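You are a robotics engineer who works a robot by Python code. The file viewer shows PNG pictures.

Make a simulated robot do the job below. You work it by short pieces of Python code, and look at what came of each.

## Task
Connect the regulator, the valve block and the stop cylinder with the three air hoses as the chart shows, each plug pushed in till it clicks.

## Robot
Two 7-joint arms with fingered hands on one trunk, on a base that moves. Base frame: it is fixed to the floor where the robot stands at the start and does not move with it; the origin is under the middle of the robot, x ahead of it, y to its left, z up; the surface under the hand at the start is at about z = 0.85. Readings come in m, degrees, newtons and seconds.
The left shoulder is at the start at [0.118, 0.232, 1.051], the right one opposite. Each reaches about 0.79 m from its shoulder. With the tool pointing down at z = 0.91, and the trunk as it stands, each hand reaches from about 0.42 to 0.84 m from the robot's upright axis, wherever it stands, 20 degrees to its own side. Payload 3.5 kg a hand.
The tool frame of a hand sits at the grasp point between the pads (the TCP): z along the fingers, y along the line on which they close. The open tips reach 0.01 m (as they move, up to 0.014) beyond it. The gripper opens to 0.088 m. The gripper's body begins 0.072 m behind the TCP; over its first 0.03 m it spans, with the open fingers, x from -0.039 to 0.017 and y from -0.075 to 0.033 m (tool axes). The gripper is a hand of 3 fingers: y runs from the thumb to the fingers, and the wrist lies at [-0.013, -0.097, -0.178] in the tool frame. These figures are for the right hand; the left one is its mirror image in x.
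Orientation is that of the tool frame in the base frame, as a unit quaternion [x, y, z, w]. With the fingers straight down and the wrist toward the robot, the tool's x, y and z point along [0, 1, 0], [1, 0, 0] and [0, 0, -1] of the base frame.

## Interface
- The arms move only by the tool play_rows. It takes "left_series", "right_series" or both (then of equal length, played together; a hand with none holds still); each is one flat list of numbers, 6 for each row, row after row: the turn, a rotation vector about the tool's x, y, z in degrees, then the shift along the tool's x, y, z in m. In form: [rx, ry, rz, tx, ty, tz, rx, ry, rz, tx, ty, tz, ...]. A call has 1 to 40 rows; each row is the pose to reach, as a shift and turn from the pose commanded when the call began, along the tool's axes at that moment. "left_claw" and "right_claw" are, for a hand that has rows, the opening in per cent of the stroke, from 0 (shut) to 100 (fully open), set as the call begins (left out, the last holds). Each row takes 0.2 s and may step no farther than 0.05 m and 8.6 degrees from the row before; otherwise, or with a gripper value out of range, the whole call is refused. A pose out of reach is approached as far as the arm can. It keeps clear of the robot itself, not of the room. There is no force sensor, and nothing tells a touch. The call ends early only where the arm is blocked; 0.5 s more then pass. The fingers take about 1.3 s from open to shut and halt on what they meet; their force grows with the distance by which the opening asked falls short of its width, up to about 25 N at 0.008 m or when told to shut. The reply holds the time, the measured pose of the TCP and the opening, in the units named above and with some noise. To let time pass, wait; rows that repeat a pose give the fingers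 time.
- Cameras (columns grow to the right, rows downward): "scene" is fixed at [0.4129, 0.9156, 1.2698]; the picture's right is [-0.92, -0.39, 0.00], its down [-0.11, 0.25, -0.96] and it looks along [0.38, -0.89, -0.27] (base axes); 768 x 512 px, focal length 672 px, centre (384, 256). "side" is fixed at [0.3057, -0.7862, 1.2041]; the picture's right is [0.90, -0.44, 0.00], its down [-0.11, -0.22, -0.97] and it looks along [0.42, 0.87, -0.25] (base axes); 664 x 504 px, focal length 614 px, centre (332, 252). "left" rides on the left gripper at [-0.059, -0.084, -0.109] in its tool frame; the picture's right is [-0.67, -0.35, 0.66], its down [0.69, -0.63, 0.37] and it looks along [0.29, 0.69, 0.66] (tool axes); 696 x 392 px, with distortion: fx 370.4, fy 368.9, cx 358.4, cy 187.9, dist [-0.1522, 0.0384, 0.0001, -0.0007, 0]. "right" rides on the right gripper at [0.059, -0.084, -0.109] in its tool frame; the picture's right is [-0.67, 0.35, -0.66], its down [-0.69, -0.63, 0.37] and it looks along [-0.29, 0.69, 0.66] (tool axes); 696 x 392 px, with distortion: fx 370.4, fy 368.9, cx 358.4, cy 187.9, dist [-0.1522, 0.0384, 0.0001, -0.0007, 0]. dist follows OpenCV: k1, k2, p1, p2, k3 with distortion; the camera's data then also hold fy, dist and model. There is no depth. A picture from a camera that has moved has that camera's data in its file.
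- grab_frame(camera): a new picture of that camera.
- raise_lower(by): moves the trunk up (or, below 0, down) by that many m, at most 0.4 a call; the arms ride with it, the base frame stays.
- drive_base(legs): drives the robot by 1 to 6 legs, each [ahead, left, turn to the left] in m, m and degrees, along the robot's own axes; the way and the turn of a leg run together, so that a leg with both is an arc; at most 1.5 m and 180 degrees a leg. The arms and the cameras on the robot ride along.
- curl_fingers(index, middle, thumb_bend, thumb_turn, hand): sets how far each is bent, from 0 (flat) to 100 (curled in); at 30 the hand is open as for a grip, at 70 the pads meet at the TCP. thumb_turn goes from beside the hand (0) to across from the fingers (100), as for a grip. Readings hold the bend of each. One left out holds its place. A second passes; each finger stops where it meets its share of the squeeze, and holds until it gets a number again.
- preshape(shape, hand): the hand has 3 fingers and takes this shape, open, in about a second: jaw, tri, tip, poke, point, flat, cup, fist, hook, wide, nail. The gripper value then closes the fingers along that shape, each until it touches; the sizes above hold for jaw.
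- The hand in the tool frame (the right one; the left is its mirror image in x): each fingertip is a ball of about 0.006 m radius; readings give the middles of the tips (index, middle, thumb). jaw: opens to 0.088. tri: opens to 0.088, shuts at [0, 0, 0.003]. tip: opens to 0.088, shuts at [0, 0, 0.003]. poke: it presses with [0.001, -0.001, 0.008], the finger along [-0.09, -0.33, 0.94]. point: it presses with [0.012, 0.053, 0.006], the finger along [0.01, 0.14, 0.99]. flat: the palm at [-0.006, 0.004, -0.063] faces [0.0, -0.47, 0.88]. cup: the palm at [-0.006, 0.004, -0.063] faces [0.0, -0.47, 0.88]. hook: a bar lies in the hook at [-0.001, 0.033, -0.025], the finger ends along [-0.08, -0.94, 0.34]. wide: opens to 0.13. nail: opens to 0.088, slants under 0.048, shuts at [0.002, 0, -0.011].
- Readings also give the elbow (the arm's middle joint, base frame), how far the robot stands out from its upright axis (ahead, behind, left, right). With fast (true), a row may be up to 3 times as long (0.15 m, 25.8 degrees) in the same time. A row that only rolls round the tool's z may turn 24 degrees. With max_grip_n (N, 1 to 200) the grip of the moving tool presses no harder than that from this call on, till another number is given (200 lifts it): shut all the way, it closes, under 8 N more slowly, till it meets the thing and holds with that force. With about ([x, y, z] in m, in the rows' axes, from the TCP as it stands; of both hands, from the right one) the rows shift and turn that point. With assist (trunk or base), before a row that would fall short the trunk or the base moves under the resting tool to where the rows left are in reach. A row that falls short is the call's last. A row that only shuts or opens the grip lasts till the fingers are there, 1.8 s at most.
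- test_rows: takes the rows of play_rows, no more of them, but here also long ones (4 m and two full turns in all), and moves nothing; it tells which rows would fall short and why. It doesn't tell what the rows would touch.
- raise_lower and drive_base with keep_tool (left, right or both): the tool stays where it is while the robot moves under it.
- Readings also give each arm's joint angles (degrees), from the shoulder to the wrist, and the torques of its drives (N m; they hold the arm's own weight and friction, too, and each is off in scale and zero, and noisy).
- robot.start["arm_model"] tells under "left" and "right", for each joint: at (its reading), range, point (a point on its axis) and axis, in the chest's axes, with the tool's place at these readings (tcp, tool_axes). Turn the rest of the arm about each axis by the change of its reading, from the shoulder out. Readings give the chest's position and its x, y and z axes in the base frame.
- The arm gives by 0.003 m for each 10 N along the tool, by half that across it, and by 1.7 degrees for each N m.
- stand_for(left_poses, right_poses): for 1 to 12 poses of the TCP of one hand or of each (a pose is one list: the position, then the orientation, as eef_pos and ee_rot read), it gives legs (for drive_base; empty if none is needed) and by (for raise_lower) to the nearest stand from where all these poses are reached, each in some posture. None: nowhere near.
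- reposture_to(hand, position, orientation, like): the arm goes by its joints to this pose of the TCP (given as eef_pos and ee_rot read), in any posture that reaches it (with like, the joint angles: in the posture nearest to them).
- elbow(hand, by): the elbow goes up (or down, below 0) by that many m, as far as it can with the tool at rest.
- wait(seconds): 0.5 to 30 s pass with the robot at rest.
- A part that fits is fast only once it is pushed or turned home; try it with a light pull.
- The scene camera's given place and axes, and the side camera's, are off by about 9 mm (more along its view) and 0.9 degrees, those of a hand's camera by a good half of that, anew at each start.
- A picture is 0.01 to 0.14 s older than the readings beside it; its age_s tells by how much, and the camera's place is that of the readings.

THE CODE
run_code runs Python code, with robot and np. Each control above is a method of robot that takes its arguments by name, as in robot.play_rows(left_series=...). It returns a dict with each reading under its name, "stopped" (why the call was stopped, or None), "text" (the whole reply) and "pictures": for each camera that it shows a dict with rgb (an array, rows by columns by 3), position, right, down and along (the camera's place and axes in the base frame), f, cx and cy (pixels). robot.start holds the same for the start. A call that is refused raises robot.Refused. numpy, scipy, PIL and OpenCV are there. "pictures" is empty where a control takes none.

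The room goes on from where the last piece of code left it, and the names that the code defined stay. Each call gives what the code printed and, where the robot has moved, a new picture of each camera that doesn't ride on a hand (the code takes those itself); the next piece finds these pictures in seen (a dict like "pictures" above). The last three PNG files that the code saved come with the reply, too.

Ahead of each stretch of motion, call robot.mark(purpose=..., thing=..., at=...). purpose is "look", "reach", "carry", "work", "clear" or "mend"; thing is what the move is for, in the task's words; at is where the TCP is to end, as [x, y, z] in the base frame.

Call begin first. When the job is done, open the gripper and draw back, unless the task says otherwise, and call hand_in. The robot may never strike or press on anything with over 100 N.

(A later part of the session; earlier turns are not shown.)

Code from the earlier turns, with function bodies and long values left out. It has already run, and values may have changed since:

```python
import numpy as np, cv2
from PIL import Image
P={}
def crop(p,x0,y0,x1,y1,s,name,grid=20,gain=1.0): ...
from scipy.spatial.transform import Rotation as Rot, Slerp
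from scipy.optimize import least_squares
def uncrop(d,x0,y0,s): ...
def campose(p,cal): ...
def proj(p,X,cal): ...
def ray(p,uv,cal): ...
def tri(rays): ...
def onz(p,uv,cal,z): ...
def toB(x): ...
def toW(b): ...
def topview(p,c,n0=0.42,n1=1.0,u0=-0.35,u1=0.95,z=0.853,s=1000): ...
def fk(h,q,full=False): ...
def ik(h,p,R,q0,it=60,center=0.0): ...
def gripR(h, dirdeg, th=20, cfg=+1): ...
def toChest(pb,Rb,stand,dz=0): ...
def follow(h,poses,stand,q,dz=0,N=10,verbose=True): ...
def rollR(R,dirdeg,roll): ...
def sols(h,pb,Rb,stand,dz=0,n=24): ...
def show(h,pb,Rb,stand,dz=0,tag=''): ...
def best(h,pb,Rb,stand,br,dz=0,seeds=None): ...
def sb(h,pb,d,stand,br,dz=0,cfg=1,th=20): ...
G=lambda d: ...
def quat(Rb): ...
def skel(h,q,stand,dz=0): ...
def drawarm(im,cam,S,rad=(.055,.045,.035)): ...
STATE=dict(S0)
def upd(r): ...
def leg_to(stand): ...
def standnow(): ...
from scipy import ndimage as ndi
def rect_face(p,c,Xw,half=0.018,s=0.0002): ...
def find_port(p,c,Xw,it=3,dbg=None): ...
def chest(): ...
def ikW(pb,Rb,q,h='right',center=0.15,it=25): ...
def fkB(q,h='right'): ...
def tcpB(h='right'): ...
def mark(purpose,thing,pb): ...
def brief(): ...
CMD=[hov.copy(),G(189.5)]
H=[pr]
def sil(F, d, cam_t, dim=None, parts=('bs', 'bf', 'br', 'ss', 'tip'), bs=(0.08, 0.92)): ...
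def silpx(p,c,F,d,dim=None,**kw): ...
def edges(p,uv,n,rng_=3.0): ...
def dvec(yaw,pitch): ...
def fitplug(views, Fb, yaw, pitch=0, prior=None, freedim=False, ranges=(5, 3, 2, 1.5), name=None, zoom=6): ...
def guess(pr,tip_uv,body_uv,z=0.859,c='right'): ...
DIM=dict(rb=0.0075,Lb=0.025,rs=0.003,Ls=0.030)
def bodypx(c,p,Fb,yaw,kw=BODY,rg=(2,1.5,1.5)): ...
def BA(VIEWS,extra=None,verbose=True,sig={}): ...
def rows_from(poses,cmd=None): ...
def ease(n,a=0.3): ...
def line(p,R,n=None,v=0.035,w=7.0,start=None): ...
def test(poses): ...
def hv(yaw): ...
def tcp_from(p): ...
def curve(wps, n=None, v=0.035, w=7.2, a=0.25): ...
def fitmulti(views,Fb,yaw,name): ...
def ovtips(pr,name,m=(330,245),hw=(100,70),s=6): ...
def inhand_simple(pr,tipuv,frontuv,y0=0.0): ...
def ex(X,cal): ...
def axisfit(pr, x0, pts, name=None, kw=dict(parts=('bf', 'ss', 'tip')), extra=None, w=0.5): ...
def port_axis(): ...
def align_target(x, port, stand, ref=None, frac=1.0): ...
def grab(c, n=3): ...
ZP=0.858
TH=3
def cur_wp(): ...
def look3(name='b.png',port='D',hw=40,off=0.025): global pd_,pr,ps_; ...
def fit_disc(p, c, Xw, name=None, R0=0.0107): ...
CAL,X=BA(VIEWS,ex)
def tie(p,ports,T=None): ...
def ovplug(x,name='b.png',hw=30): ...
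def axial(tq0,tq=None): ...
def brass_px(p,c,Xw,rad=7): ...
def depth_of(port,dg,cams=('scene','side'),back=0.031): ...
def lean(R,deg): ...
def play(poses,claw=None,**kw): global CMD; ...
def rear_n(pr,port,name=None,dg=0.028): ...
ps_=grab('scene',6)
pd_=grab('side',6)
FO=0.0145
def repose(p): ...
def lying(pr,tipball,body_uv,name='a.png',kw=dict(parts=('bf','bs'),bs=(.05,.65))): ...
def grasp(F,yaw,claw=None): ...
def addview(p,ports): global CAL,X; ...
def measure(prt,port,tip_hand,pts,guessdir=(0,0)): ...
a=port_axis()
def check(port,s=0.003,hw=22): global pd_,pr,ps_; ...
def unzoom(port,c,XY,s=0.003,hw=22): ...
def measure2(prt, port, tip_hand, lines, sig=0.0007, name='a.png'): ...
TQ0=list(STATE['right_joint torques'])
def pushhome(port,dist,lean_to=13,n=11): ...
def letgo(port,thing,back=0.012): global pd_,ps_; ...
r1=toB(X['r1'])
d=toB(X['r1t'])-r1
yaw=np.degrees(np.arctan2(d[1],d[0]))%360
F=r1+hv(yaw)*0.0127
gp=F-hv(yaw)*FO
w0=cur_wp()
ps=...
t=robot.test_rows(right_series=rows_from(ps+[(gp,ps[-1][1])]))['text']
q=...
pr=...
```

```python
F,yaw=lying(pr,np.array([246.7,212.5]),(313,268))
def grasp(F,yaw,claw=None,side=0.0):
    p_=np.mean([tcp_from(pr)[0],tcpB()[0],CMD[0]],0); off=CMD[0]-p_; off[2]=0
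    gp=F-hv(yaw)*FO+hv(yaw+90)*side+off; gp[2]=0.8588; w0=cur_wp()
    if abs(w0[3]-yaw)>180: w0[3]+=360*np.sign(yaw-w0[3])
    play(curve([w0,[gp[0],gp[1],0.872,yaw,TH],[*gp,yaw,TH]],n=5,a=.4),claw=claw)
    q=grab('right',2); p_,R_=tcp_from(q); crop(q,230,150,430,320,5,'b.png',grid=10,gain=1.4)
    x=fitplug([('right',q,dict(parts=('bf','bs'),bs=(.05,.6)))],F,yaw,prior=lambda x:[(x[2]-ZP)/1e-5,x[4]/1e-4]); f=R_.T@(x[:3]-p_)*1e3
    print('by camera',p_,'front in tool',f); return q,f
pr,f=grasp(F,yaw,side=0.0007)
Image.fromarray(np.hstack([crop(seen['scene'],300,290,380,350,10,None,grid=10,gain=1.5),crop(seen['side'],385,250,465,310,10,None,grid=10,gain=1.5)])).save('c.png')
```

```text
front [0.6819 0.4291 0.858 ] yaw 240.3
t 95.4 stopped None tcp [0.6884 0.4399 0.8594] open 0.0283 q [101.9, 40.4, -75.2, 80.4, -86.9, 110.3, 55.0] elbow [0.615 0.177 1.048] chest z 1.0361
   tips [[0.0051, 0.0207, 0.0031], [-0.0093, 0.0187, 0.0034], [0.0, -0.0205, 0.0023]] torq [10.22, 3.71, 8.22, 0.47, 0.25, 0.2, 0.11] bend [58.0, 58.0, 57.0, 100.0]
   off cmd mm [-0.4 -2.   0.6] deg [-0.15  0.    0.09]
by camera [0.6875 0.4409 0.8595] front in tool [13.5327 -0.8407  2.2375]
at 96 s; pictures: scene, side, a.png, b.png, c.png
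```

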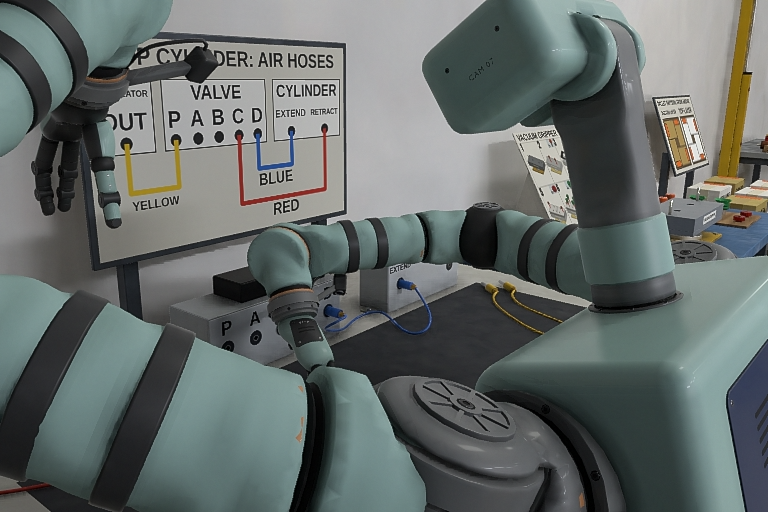

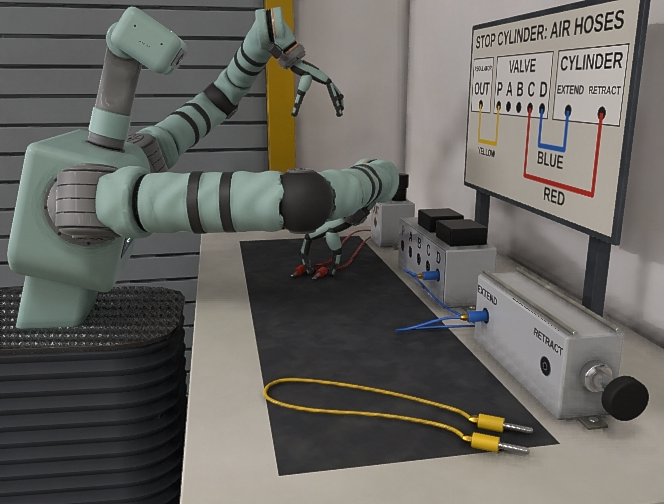

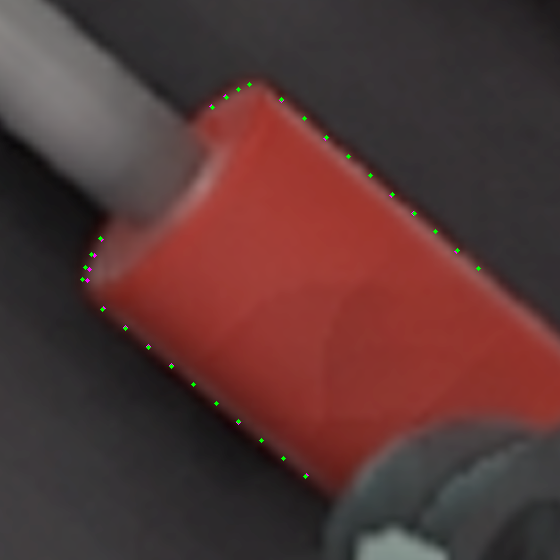

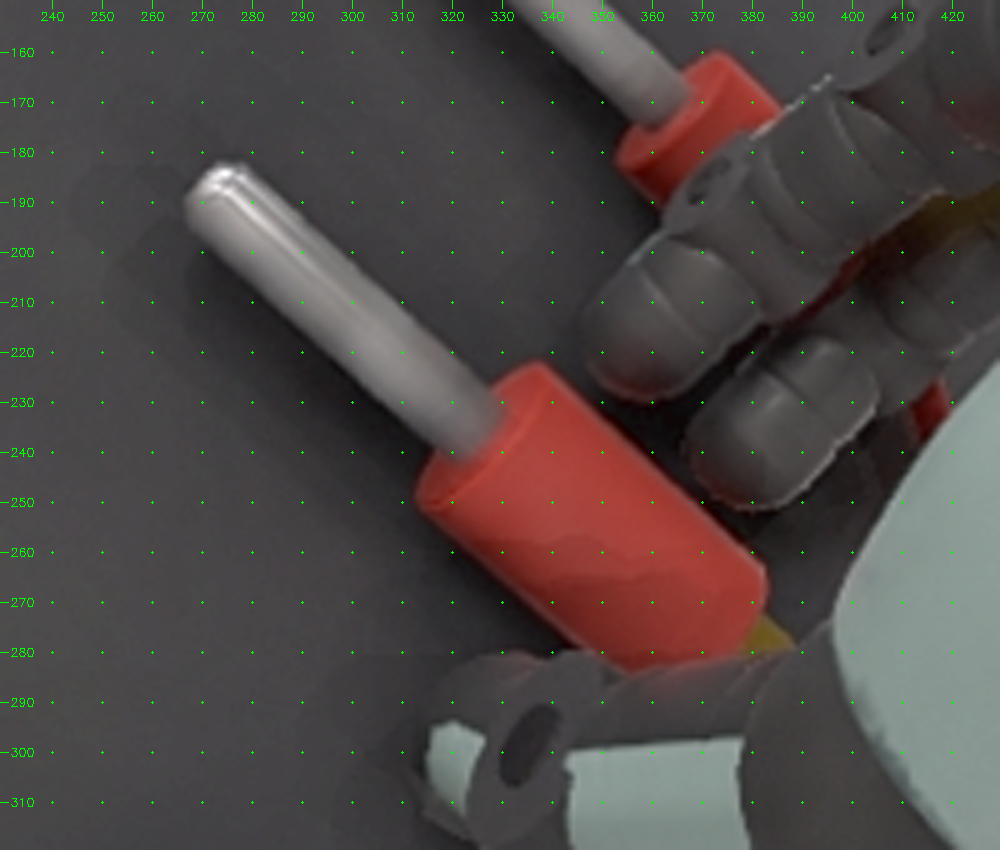

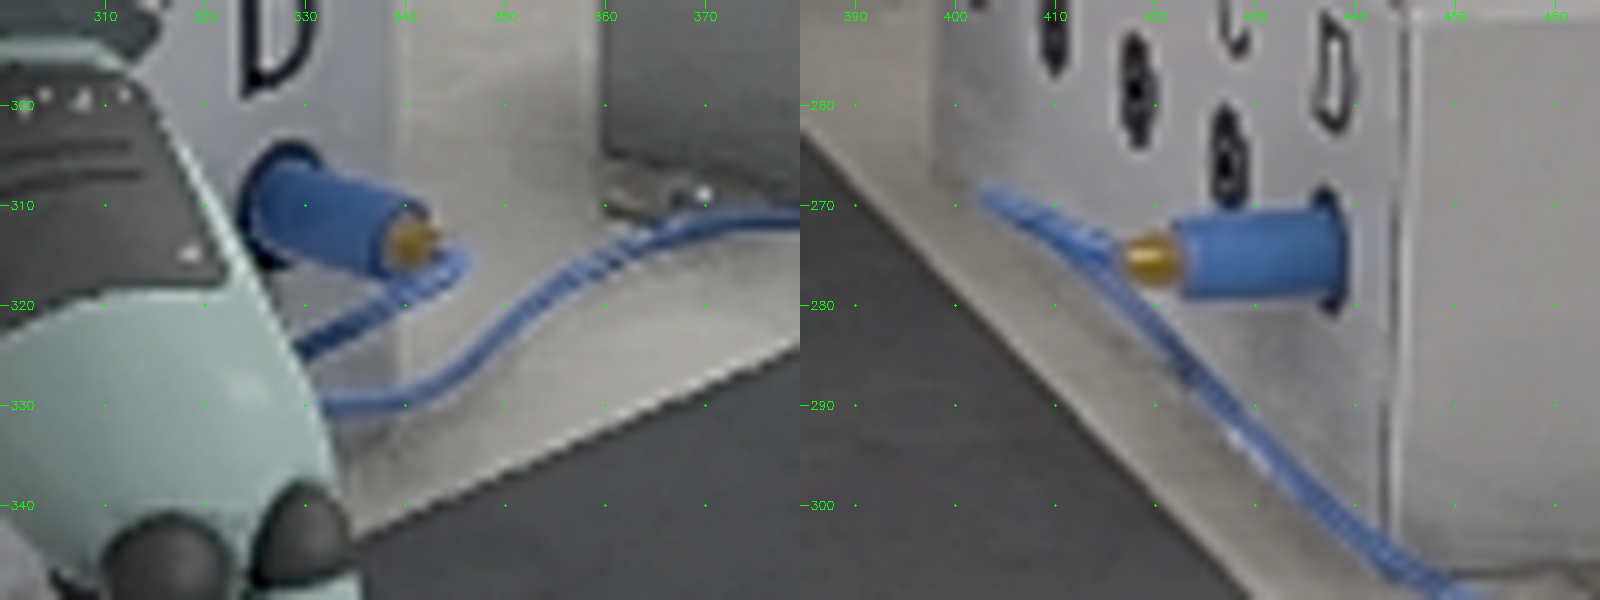

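```python
def bluemask(p):
    im=p['rgb'].astype(float); return np.clip((im[...,2]-im[...,0])/(im[...,2]+im[...,0]+10)-.08,0,.25)/.25
# the last hand picture at D and the fixed pictures after it show the same loop
pD=[h for h in H if np.linalg.norm(tcp_from(h)[0]-[0.8153,0.2522,0.9114])<.002][-1]
crop(pD,150,120,450,392,3,'a.png',grid=20,gain=1.3)
for sc,sd in [((322.5,328),(405,269.5)),((345.5,315.5),(413,274)),((335,321),(403.5,269.3))]:
    R=[ray(P['scene'],sc,CAL['scene']),ray(P['side'],sd,CAL['side'])]; w=tri(R); print(toB(w),[np.linalg.norm(np.cross(w-t,d)).round(4) for t,d in R])
m1=bluemask(ps_); m2=bluemask(seen['side'])
g=np.stack(np.meshgrid(np.arange(.78,.856,.001),np.arange(.262,.34,.001),np.arange(.85,.915,.001),indexing='ij'),-1).reshape(-1,3)
s=lambda m,p,c:ndi.map_coordinates(m,proj(p,toW(g),CAL[c]).T[::-1],order=1)
v=np.minimum(s(m1,P['scene'],'scene'),s(m2,P['side'],'side')); k=v>.6
for u in np.arange(.265,.33,.01):
    kk=k&(np.abs(g[:,1]-u)<.001)
    if kk.any():
        G_=g[kk]; o=np.argsort(G_[:,2]); lab=np.r_[0,np.cumsum(np.diff(G_[o,2])>.0025)]
        print(round(u,3),[G_[o][lab==i].mean(0).round(3) for i in range(lab.max()+1)])
```

```text
[0.8147 0.3054 0.8957] [np.float64(0.0), np.float64(0.0)]
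[0.8131 0.2559 0.9025] [np.float64(0.0003), np.float64(0.0003)]
[0.8064 0.2863 0.9028] [np.float64(0.0007), np.float64(0.0007)]
0.265 [array([0.839, 0.265, 0.874]), array([0.831, 0.265, 0.901])]
0.275 [array([0.834, 0.275, 0.879]), array([0.813, 0.275, 0.899])]
0.285 [array([0.817, 0.285, 0.895])]
0.295 [array([0.814, 0.295, 0.896])]
at 96 s; pictures: a.png
```

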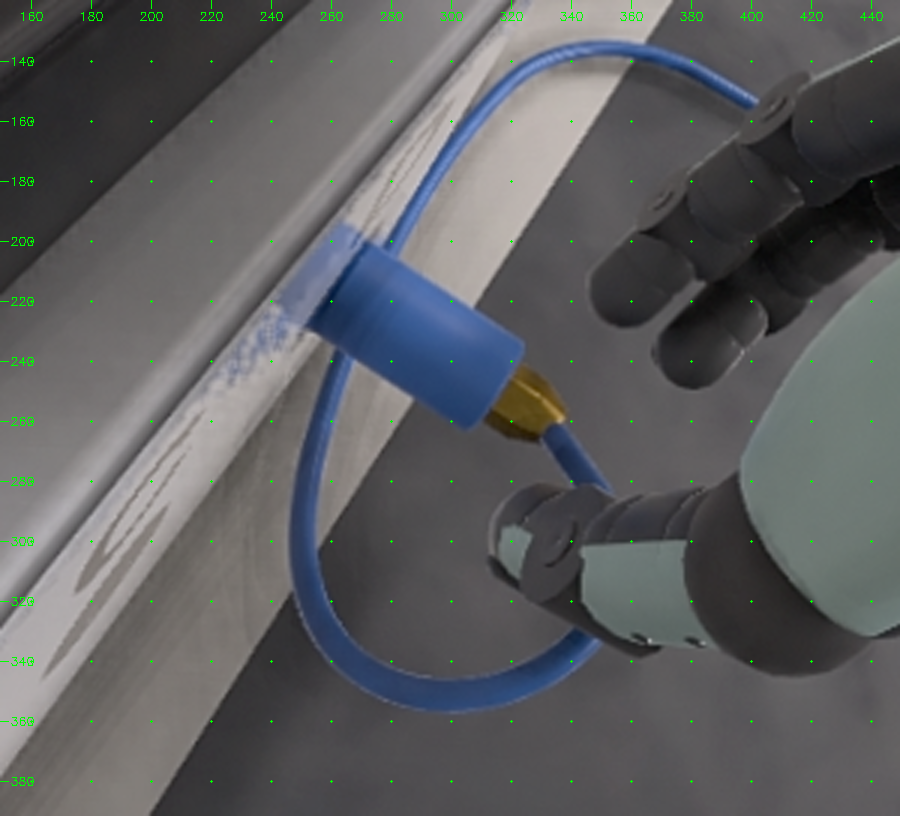

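```python
def close8():
    play([(CMD[0],CMD[1])],claw=0,max_grip_n=8)
    if STATE['right_opening']>0.014: play([(CMD[0],CMD[1])]*2)
close8()
g=CMD[0]; E=toB(X['C'])
ps=curve([[*g,yaw,TH],[g[0],g[1],0.884,yaw+3,TH],[0.695,0.395,0.92,275,TH],[0.72,0.325,0.93,330,TH],[E[0]-0.085,E[1],0.922,360.2,TH]],w=7.5,a=.25)
print(len(ps)); t=robot.test_rows(right_series=rows_from(ps))['text']; print(t)
if t.startswith('every'):
    mark('carry','red hose plug to valve port C',[0.842,E[1],0.903])
    play(ps); look3(port='C',off=0.06); crop(pr,0,0,696,392,2,'c.png',grid=40,gain=1.3)
```

```text
t 96.8 stopped None tcp [0.6887 0.4399 0.8596] open 0.0109 q [101.9, 40.4, -75.2, 80.4, -86.9, 110.3, 55.0] elbow [0.615 0.177 1.048] chest z 1.0361
   tips [[0.0048, 0.0109, 0.0042], [-0.0096, 0.0116, 0.0021], [0.0002, -0.0116, 0.0016]] torq [10.24, 3.41, 8.16, 0.04, 0.24, 0.23, 0.12] bend [65.0, 65.0, 65.0, 100.0]
   off cmd mm [-0.1 -2.   0.8] deg [-0.17 -0.16  0.1 ]
20
every row is in reach
right fingertips at the last pose, as now bent (base frame): [[0.824, 0.074, 0.918], [0.809, 0.078, 0.919], [0.825, 0.098, 0.92]]
t 101.2 stopped None tcp [0.7677 0.3013 0.9222] open 0.0119 q [135.5, 45.9, -115.3, 91.6, -117.3, 119.0, -70.0] elbow [0.574 0.186 1.206] chest z 1.0361
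   tips [[0.0032, 0.0112, 0.0034], [-0.0086, 0.0103, 0.0038], [0.0009, -0.0117, 0.0024]] torq [9.39, 2.29, 5.96, -2.68, -0.3, 0.1, 0.12] bend [66.0, 67.0, 65.0, 100.0]
   off cmd mm [-1.2 -1.1  0.2] deg [-0.1   0.33  0.01]
tcp by camera [0.7677 0.3021 0.9225] port px [168.0874 132.2012]
at 101 s; pictures: scene, side, b.png, a.png, c.png
```

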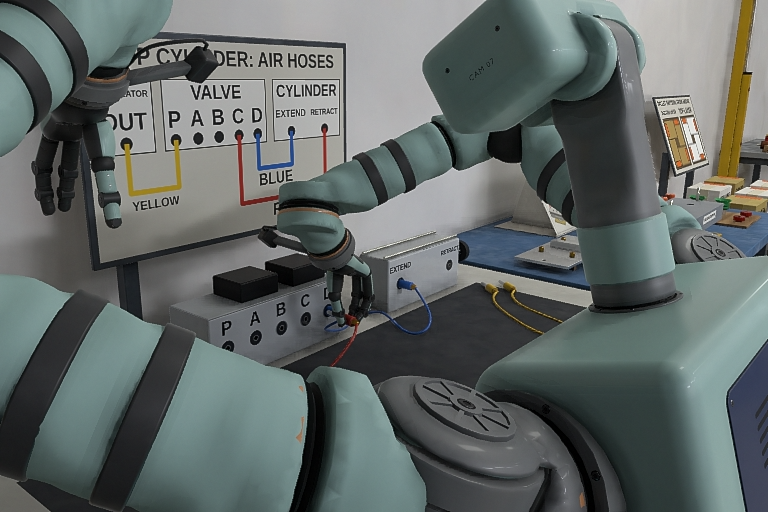

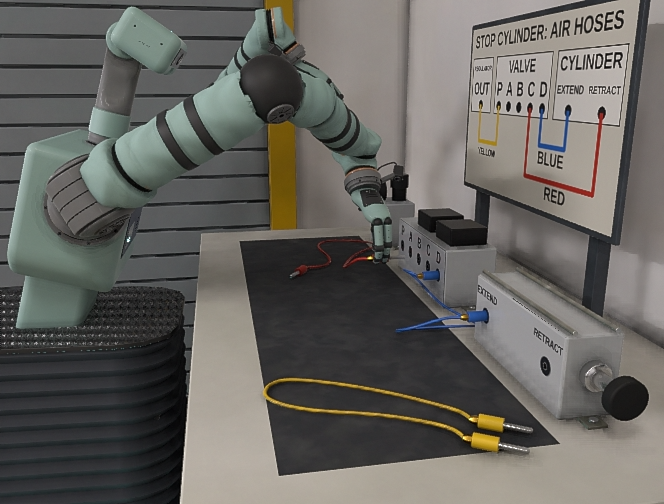

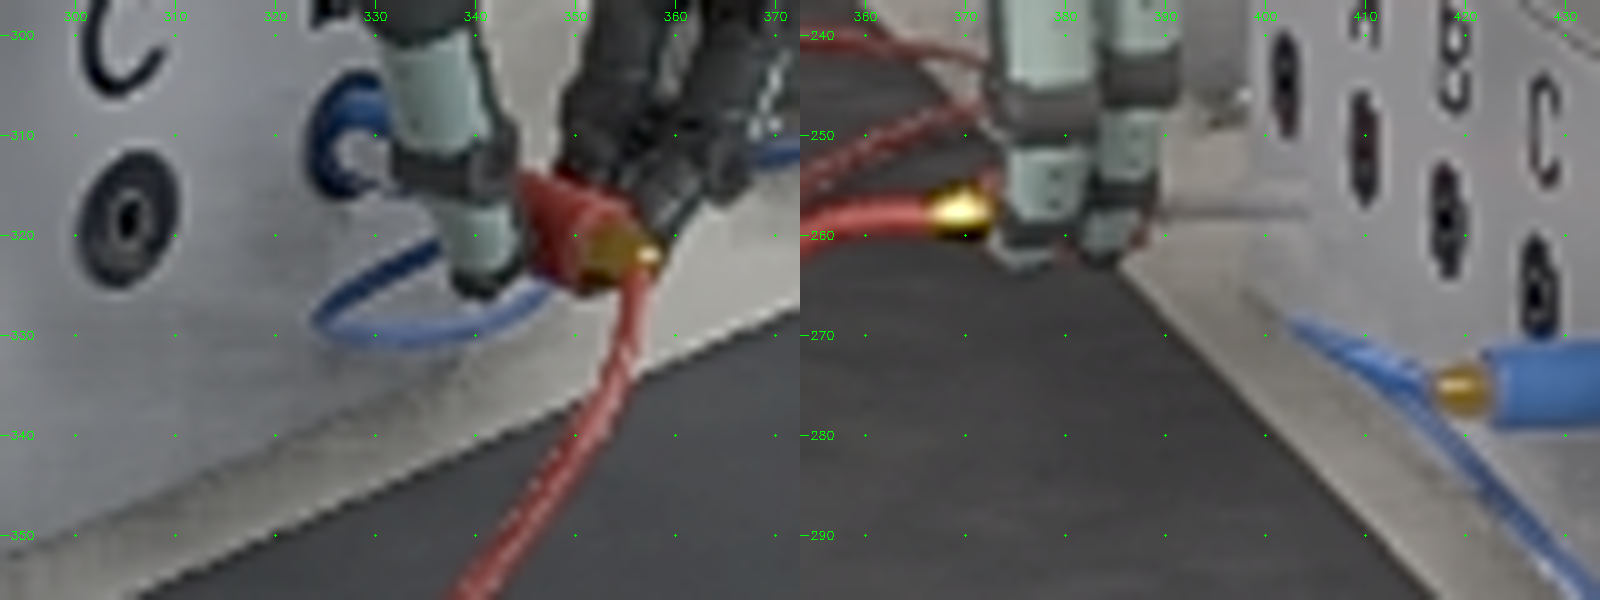

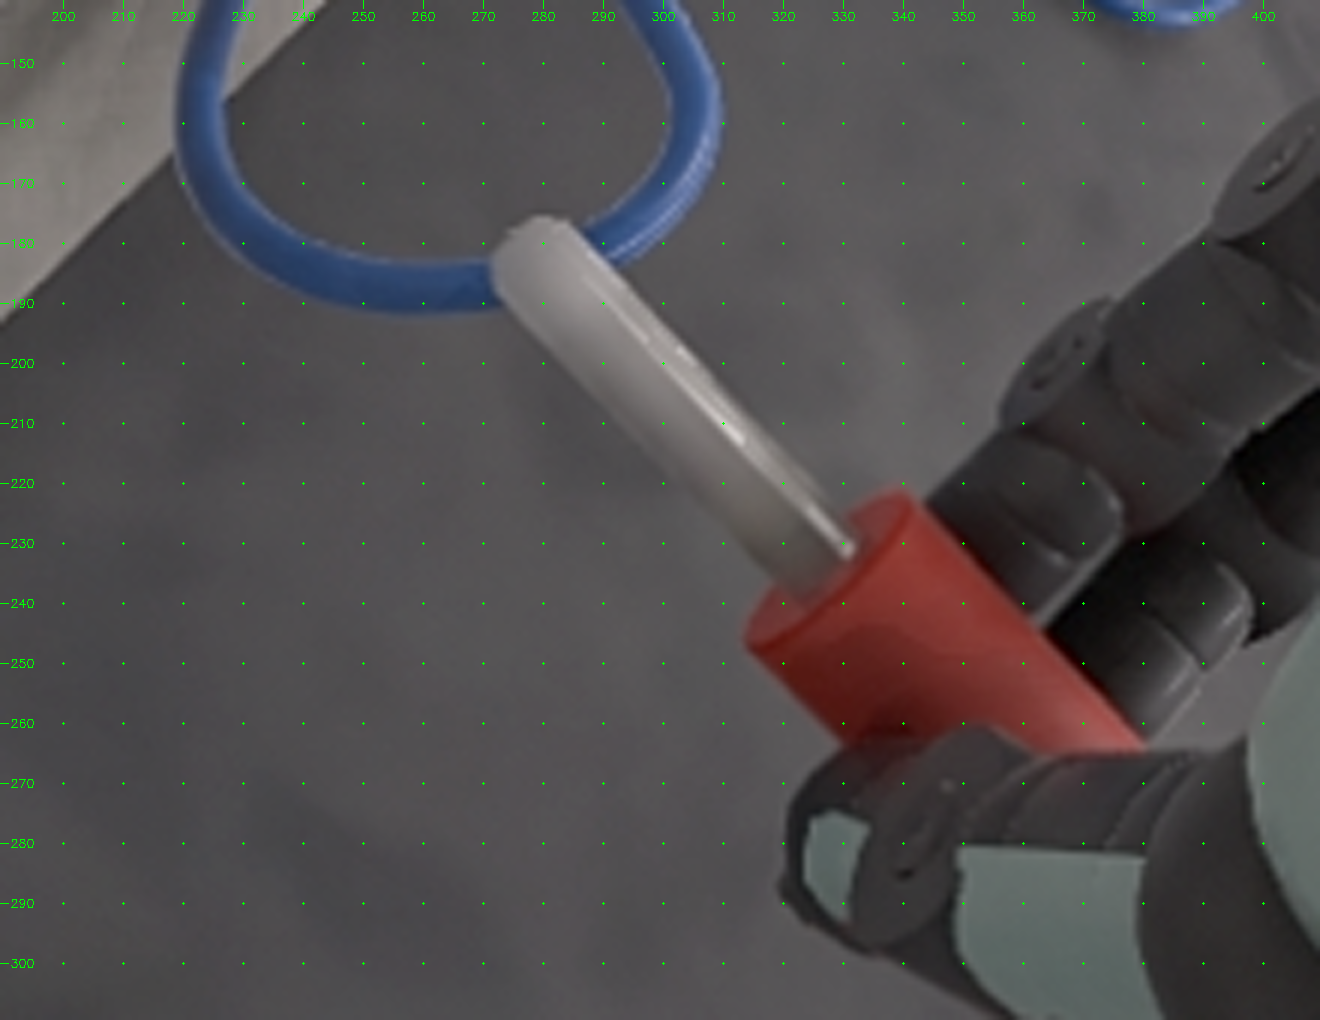

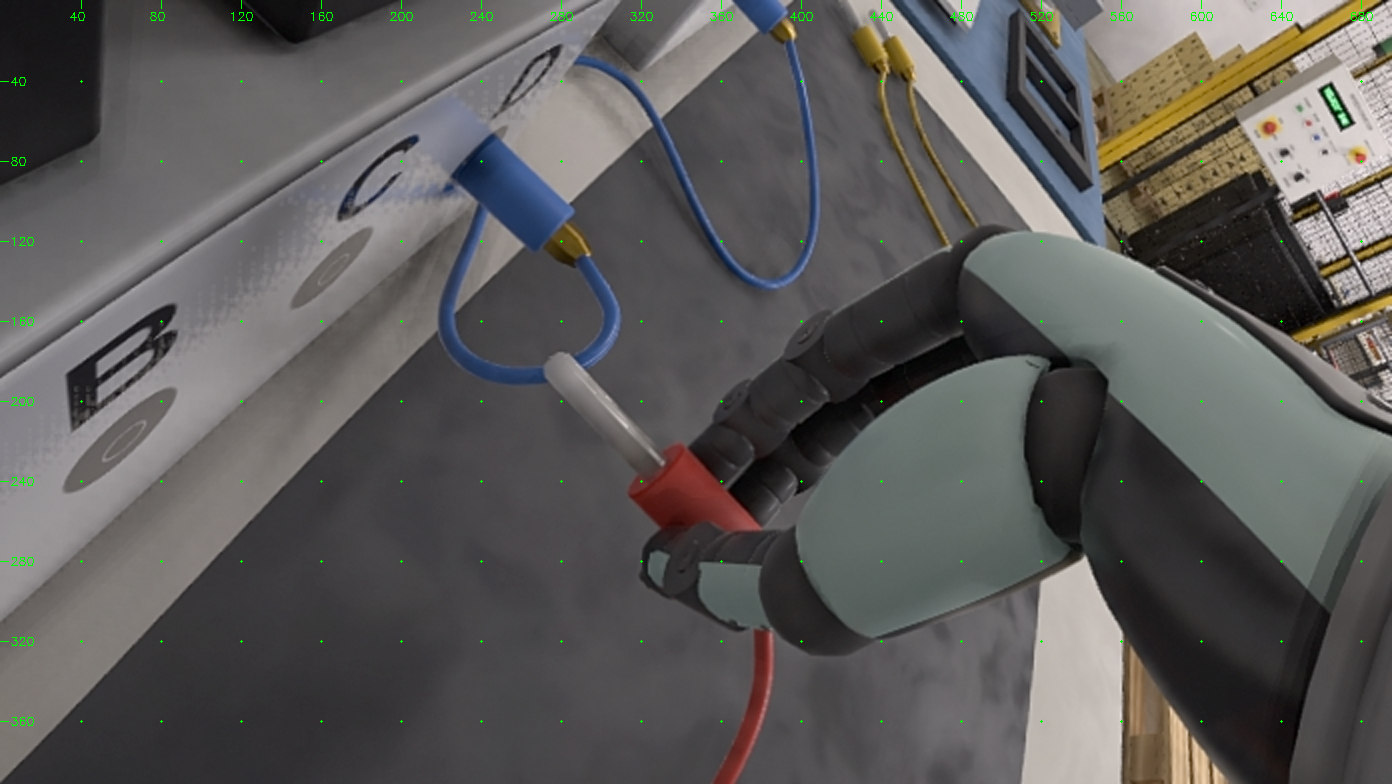

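```python
import inspect
prt=addview(repose(pr),['B','C'])
t,d=ray(prt,np.array([279.5,183.7]),CAL['right']); tipc=toB(t+d*(0.92-t[2])/d[2]); print(tipc)
pts=[('scene',ps_,0.027,(327.8,312.3)),('scene',ps_,-0.0255,(352.5,321)),('side',pd_,-0.036,(366.3,257.7))]
x=axisfit(prt,np.r_[tipc-[.027,0,0],np.radians(-5),0],pts,name='a.png'); ovplug(x)
tip=x[:3]+toB(dvec(x[3],x[4]))*DIM['Ls']; a=port_axis(); e=tip-toB(X['C']); print('tip from port axis mm',((e-a*(e@a))*1e3).round(2),'stand-off',round(-e@a*1e3,1))
p_,R_=tcp_from(prt); print('front in tool',R_.T@(x[:3]-p_)*1e3,'axis in tool',R_.T@toB(dvec(x[3],x[4])))
Image.fromarray(pr['rgb']).resize((1392,784)).save('c.png')
```

```text
B disc shift px [-3.1  1.3]
C disc shift px [-2.8  0.1]
B [0.8538 0.3526 0.9003]
C [0.8542 0.3024 0.9004]
tie deg [-0.04  0.06  0.04] mm (bench) [-0.3 -0.5  0.1] res [-0.2 -0.4  0.4  0.4]
[0.8083 0.2975 0.92  ]
front [0.7815 0.3019 0.922 ] yaw,pitch [-4.2  2.1] tip [0.8114 0.2997 0.9232] pt res [array([ 0.1, -1.5]), array([-0. , -0.2]), array([ 0.3, -0. ])]
tip from port axis mm [ 0.02 -2.42 22.8 ] stand-off 42.8
front in tool [13.8012 -0.4275  1.0115] axis in tool [0.9971 0.0759 0.0103]
at 101 s; pictures: a.png, b.png, c.png
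```

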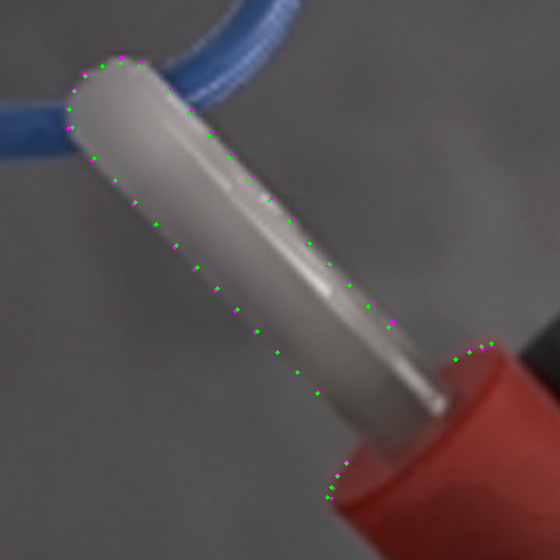

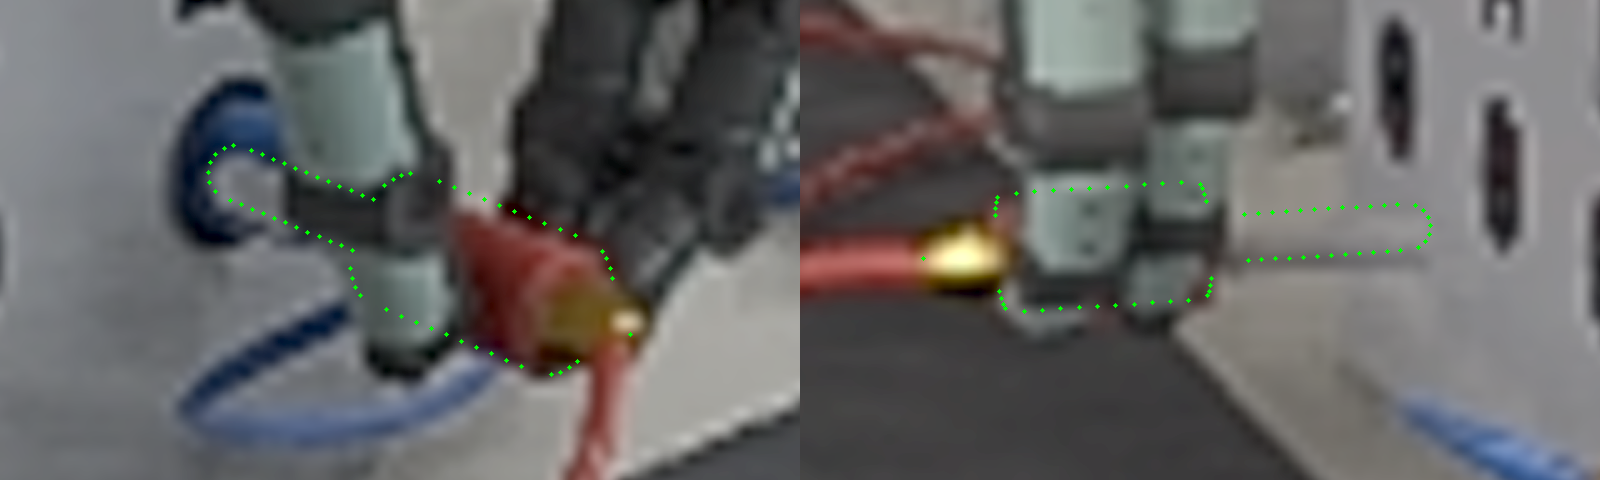

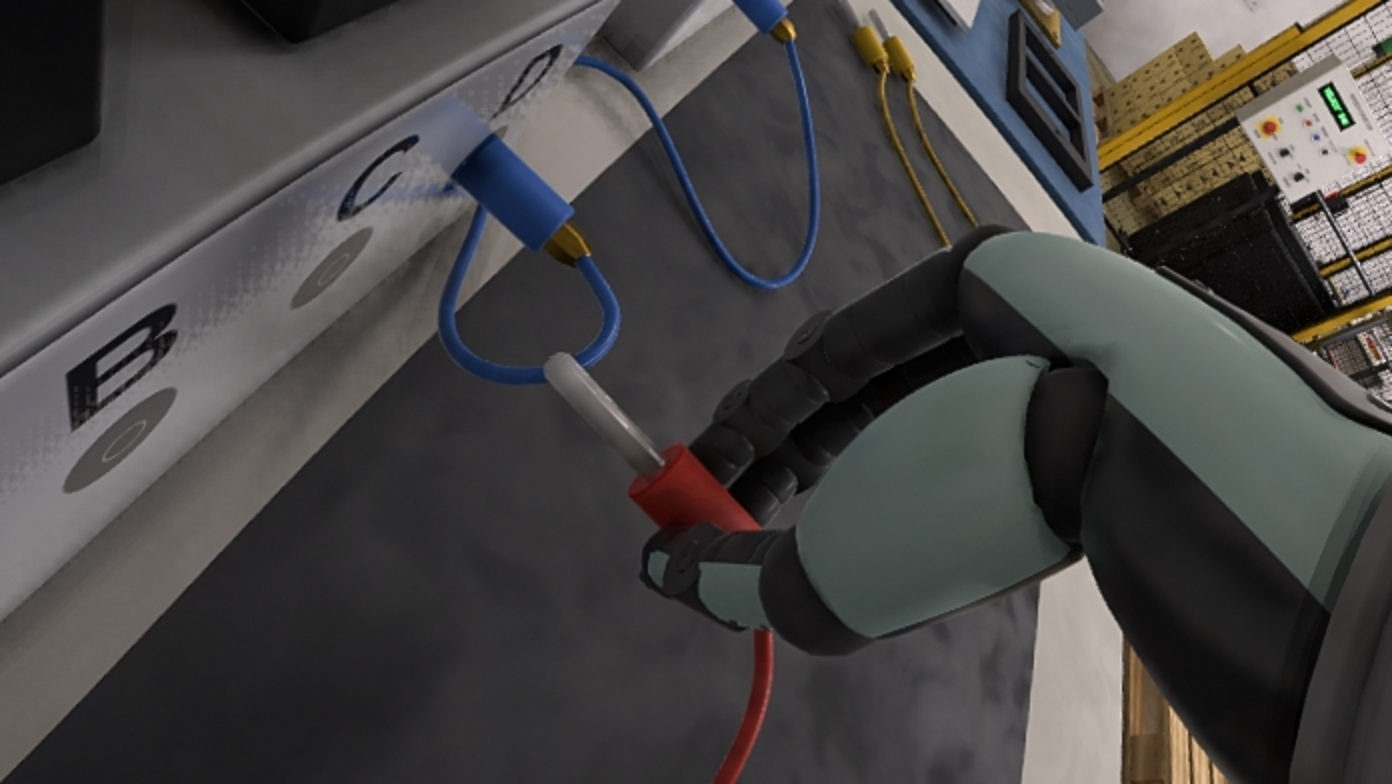

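```python
pT,RT=align_target(x,toB(X['C']),0.003); print(pT,CMD[0])
p0,R0=CMD; rv=Rot.from_matrix(R0.T@RT).as_rotvec()
ctrl=np.array([p0,[pT[0]-0.004,pT[1],p0[2]-0.002],[pT[0],pT[1],pT[2]+0.014],pT])
S=ease(8)
from scipy.special import comb
bez=lambda C,s:sum(comb(len(C)-1,i)*s**i*(1-s)**(len(C)-1-i)*C[i] for i in range(len(C)))
ps=[(bez(ctrl,s),R0@Rot.from_rotvec(rv*min(1,s*1.3)).as_matrix()) for s in S]
mark('carry','red hose plug to valve port C',pT)
play(ps); TQ0=list(STATE['right_joint torques']); check('C')
```

```text
[0.8086 0.3017 0.9008] [0.769  0.3024 0.922 ]
t 102.9 stopped None tcp [0.8078 0.3001 0.8999] open 0.0094 q [131.4, 41.3, -116.6, 81.0, -117.8, 114.6, -77.6] elbow [0.588 0.208 1.18 ] chest z 1.0361
   tips [[0.005, 0.011, 0.0025], [-0.0086, 0.0103, 0.0038], [0.0012, -0.0119, 0.003]] torq [9.89, 3.46, 5.77, -2.26, -0.3, 0.0, 0.08] bend [66.0, 66.0, 65.0, 100.0]
   off cmd mm [-0.9 -1.6 -0.9] deg [-0.31 -0.22 -0.09]
at 103 s; pictures: scene, side, b.png, a.png
```

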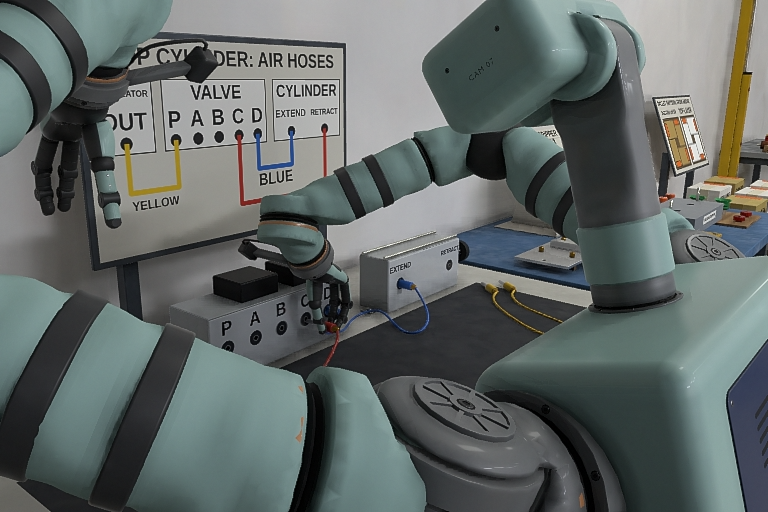

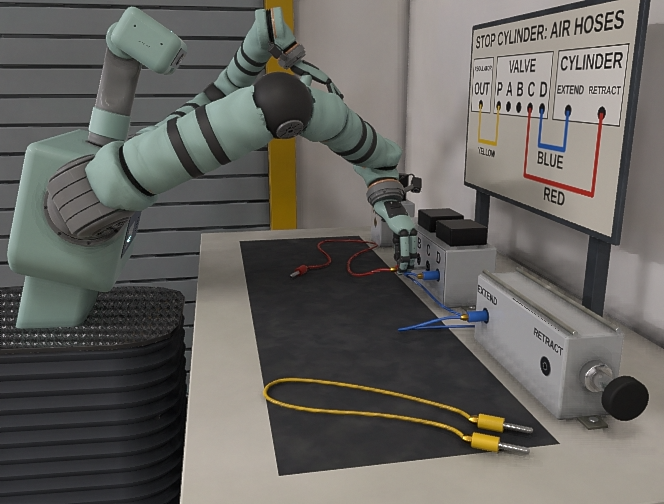

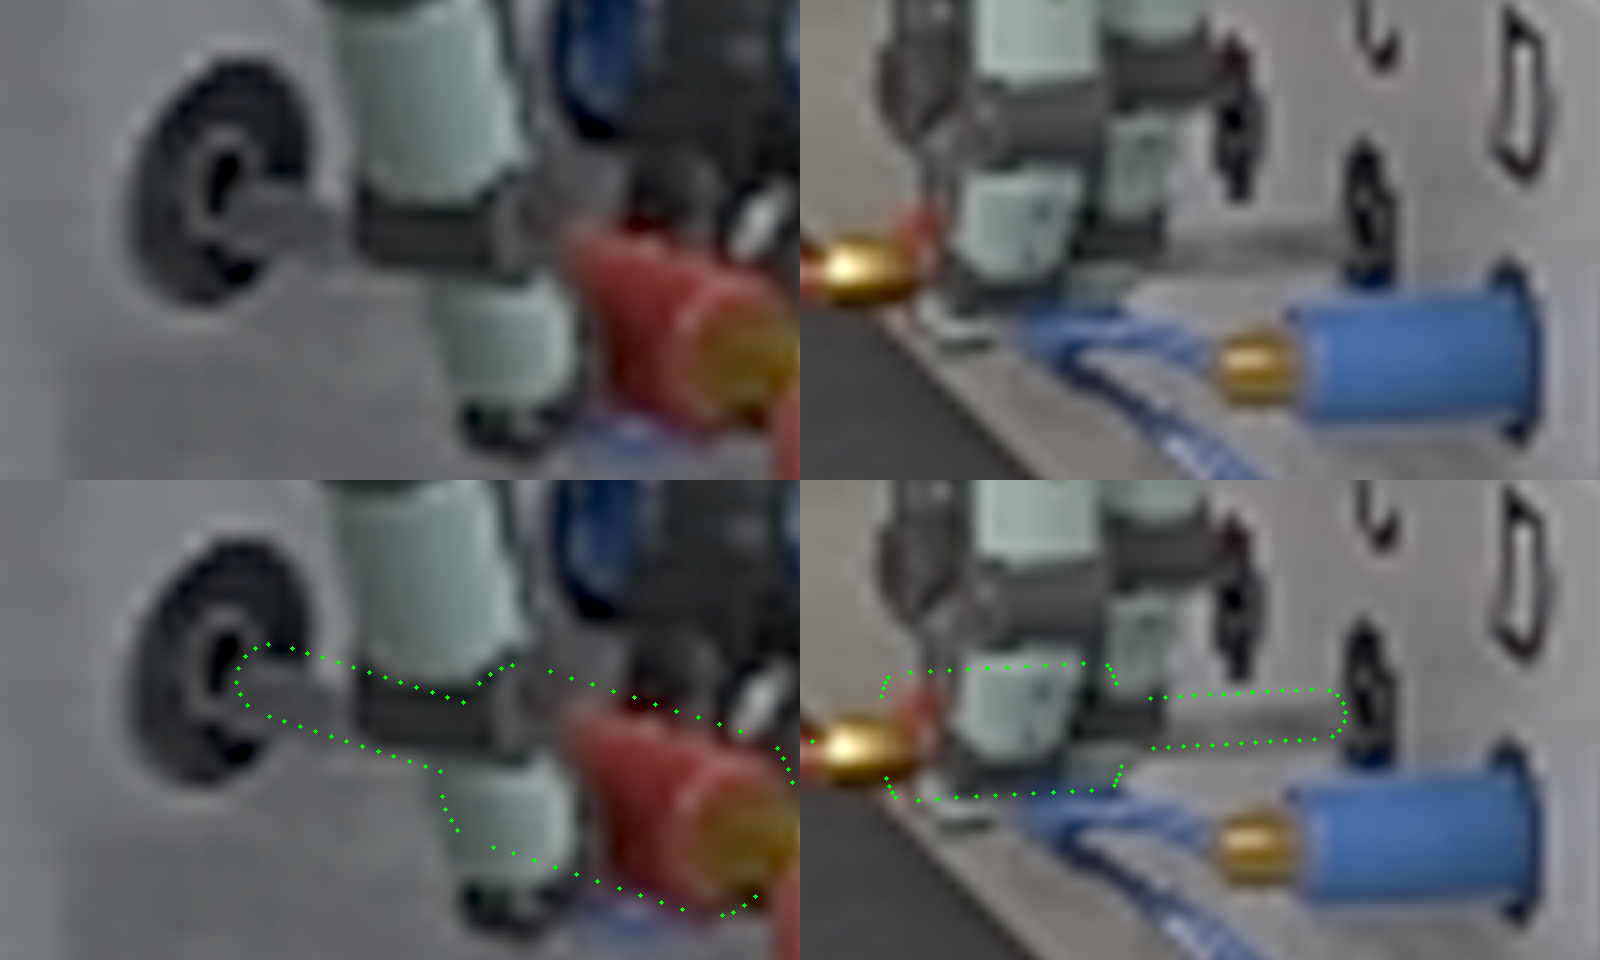

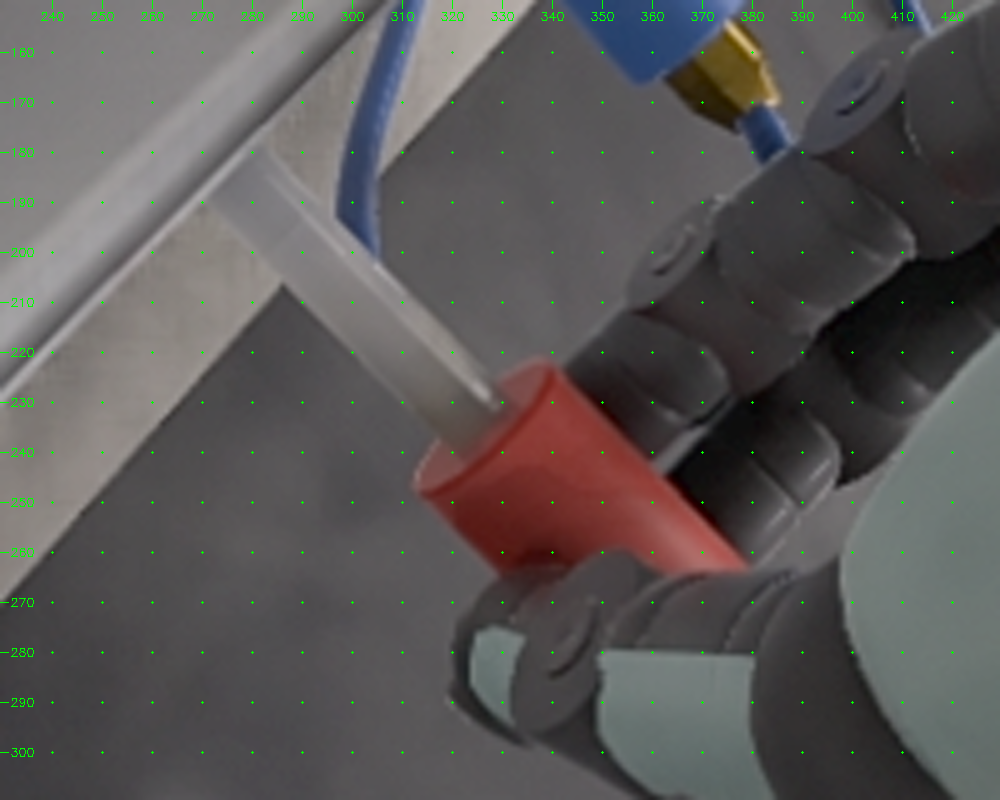

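```python
q=repose(pr)
def measure3(prt,port,lines,F0,sig=0.0007,name='a.png',kw=dict(parts=('bf','ss'))):
    xh=fitplug([('right',prt,kw)],F0,0,0,ranges=(4,3,2,1.5),name=name)
    S=[-0.0,0.022]; hp=proj(prt,np.array([toW(xh[:3])+dvec(xh[3],xh[4])*s for s in S]),CAL['right']); p_,R_=tcp_from(prt)
    def res(v):
        F=toW(v[:3]); d=dvec(v[3],v[4]); pp=proj(prt,np.array([F+d*s+toW(v[5:8]) for s in S]),CAL['right']); t=(hp[1]-hp[0])/np.linalg.norm(hp[1]-hp[0]); nn=np.array([-t[1],t[0]])
        r=list((pp[0]-hp[0])/.5)+[(pp[1]-hp[1])@nn/.5]
        for c,uv,sg in lines:
            p=ps_ if c=='scene' else pd_; A,B=proj(p,np.array([F,F+d*.03]),CAL[c]); n=np.array([-(B-A)[1],(B-A)[0]]); n/=np.linalg.norm(n); r.append((uv-A)@n/sg)
        r+=list(v[5:8]/sig); r.append(((R_.T@(v[:3]+v[5:8]-toB(d)*.0137-p_))[1]+0.001)/.001); return np.array(r)
    s=least_squares(res,np.r_[xh[:5],0,0,0],x_scale=[1e-3]*3+[.02]*2+[1e-3]*3); v=s.x; x=np.r_[v[:5],xh[5:]]
    tip=x[:3]+toB(dvec(x[3],x[4]))*DIM['Ls']; a=port_axis(); e=tip-toB(X[port])
    print('yaw,pitch',np.degrees(v[3:5]).round(1),'tip from port axis mm',((e-a*(e@a))*1e3).round(2),'stand-off',round(-e@a*1e3,1),'res',s.fun.round(1)); return x
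x=measure3(q,'C',[('scene',unzoom('C','scene',(280,216)),.4),('side',unzoom('C','side',(1270,243)),.4),('side',unzoom('C','side',(860,270)),.3)],toB(X['C'])-a*0.033)
ovplug(x,hw=22)
```

```text
yaw,pitch [0.5 0.6] tip from port axis mm [-0.    0.46 -0.97] stand-off 3.2 res [ 0.1 -0.1 -0.1 -0.1 -0.1 -0.1  0.  -0.1 -0.1 -0.4]
at 103 s; pictures: a.png, b.png
```

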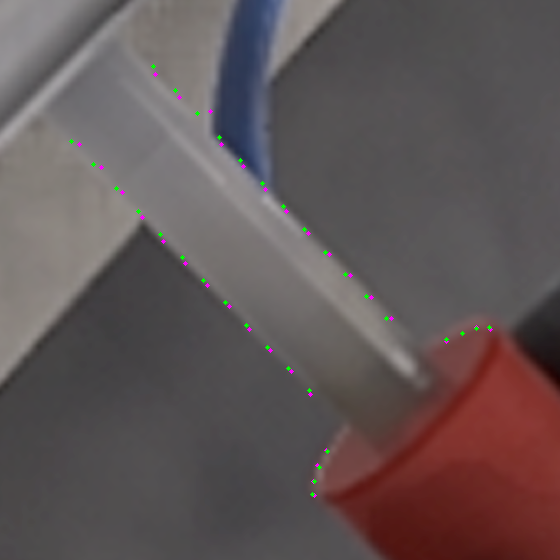

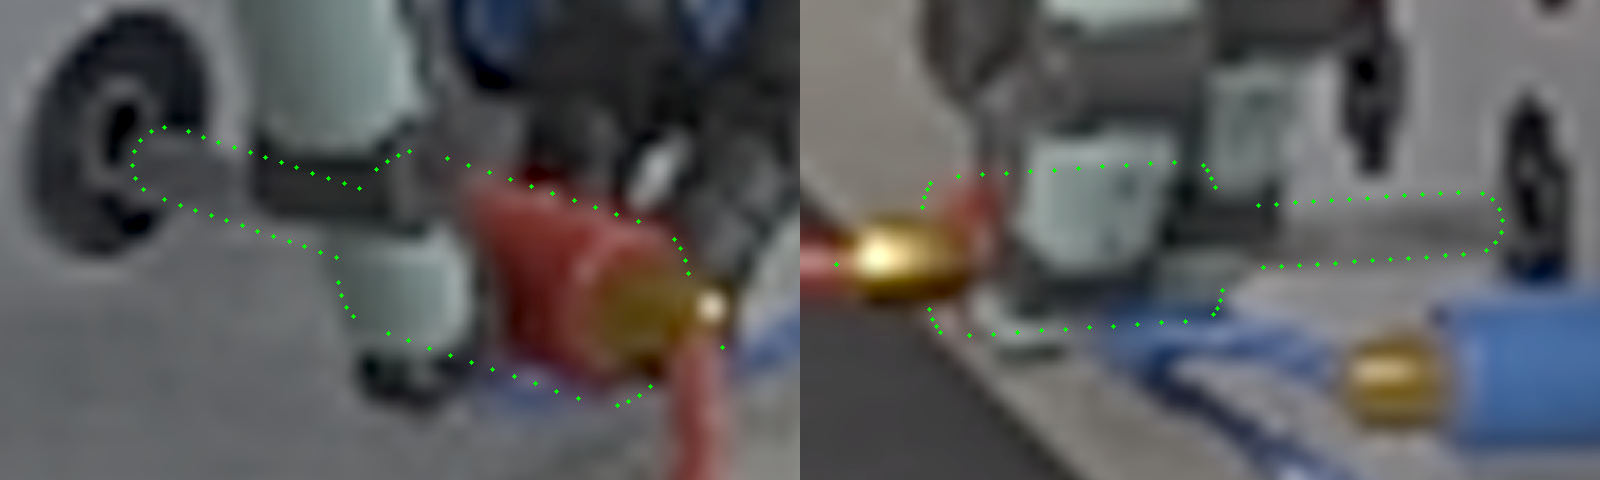

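```python
pT,RT=align_target(x,toB(X['C']),0.002); print((pT-CMD[0])*1e3)
mark('work','red hose plug into valve port C',pT+a*0.040)
ps=[(pT,RT)]+[(pT+a*0.0105*s,RT) for s in ease(5)]
play(ps); axial(TQ0)
look3(port='C',off=0.025,hw=30); depth_of('C',0.009)
```

```text
[ 1.2151 -0.3799  1.3939]
t 104.6 stopped None tcp [0.8197 0.3014 0.9025] open 0.0094 q [130.8, 39.6, -117.2, 76.4, -117.0, 114.8, -81.0] elbow [0.593 0.216 1.178] chest z 1.0361
   tips [[0.005, 0.011, 0.0025], [-0.0086, 0.0103, 0.0038], [0.0012, -0.0119, 0.003]] torq [9.8, 3.13, 5.51, -3.15, -0.49, -0.1, 0.16] bend [66.0, 66.0, 65.0, 100.0]
   off cmd mm [-0.7 -0.   0.3] deg [-0.22  0.04  0.  ]
   J [ 0.119  0.073  0.01  -0.236 -0.155 -0.154  0.03 ] dtau [-0.09 -0.33 -0.26 -0.89 -0.19 -0.1   0.08] push N 1.2
tcp by camera [0.8202 0.301  0.9028] port px [290.3155 198.2352]
    scene nut px [329.85 326.16] depth mm 9.7 off px [-0.   0.1]
    side nut px [398.43 267.42] depth mm 8.7 off px [0.  0.4]
at 105 s; pictures: scene, side, b.png, a.png
```

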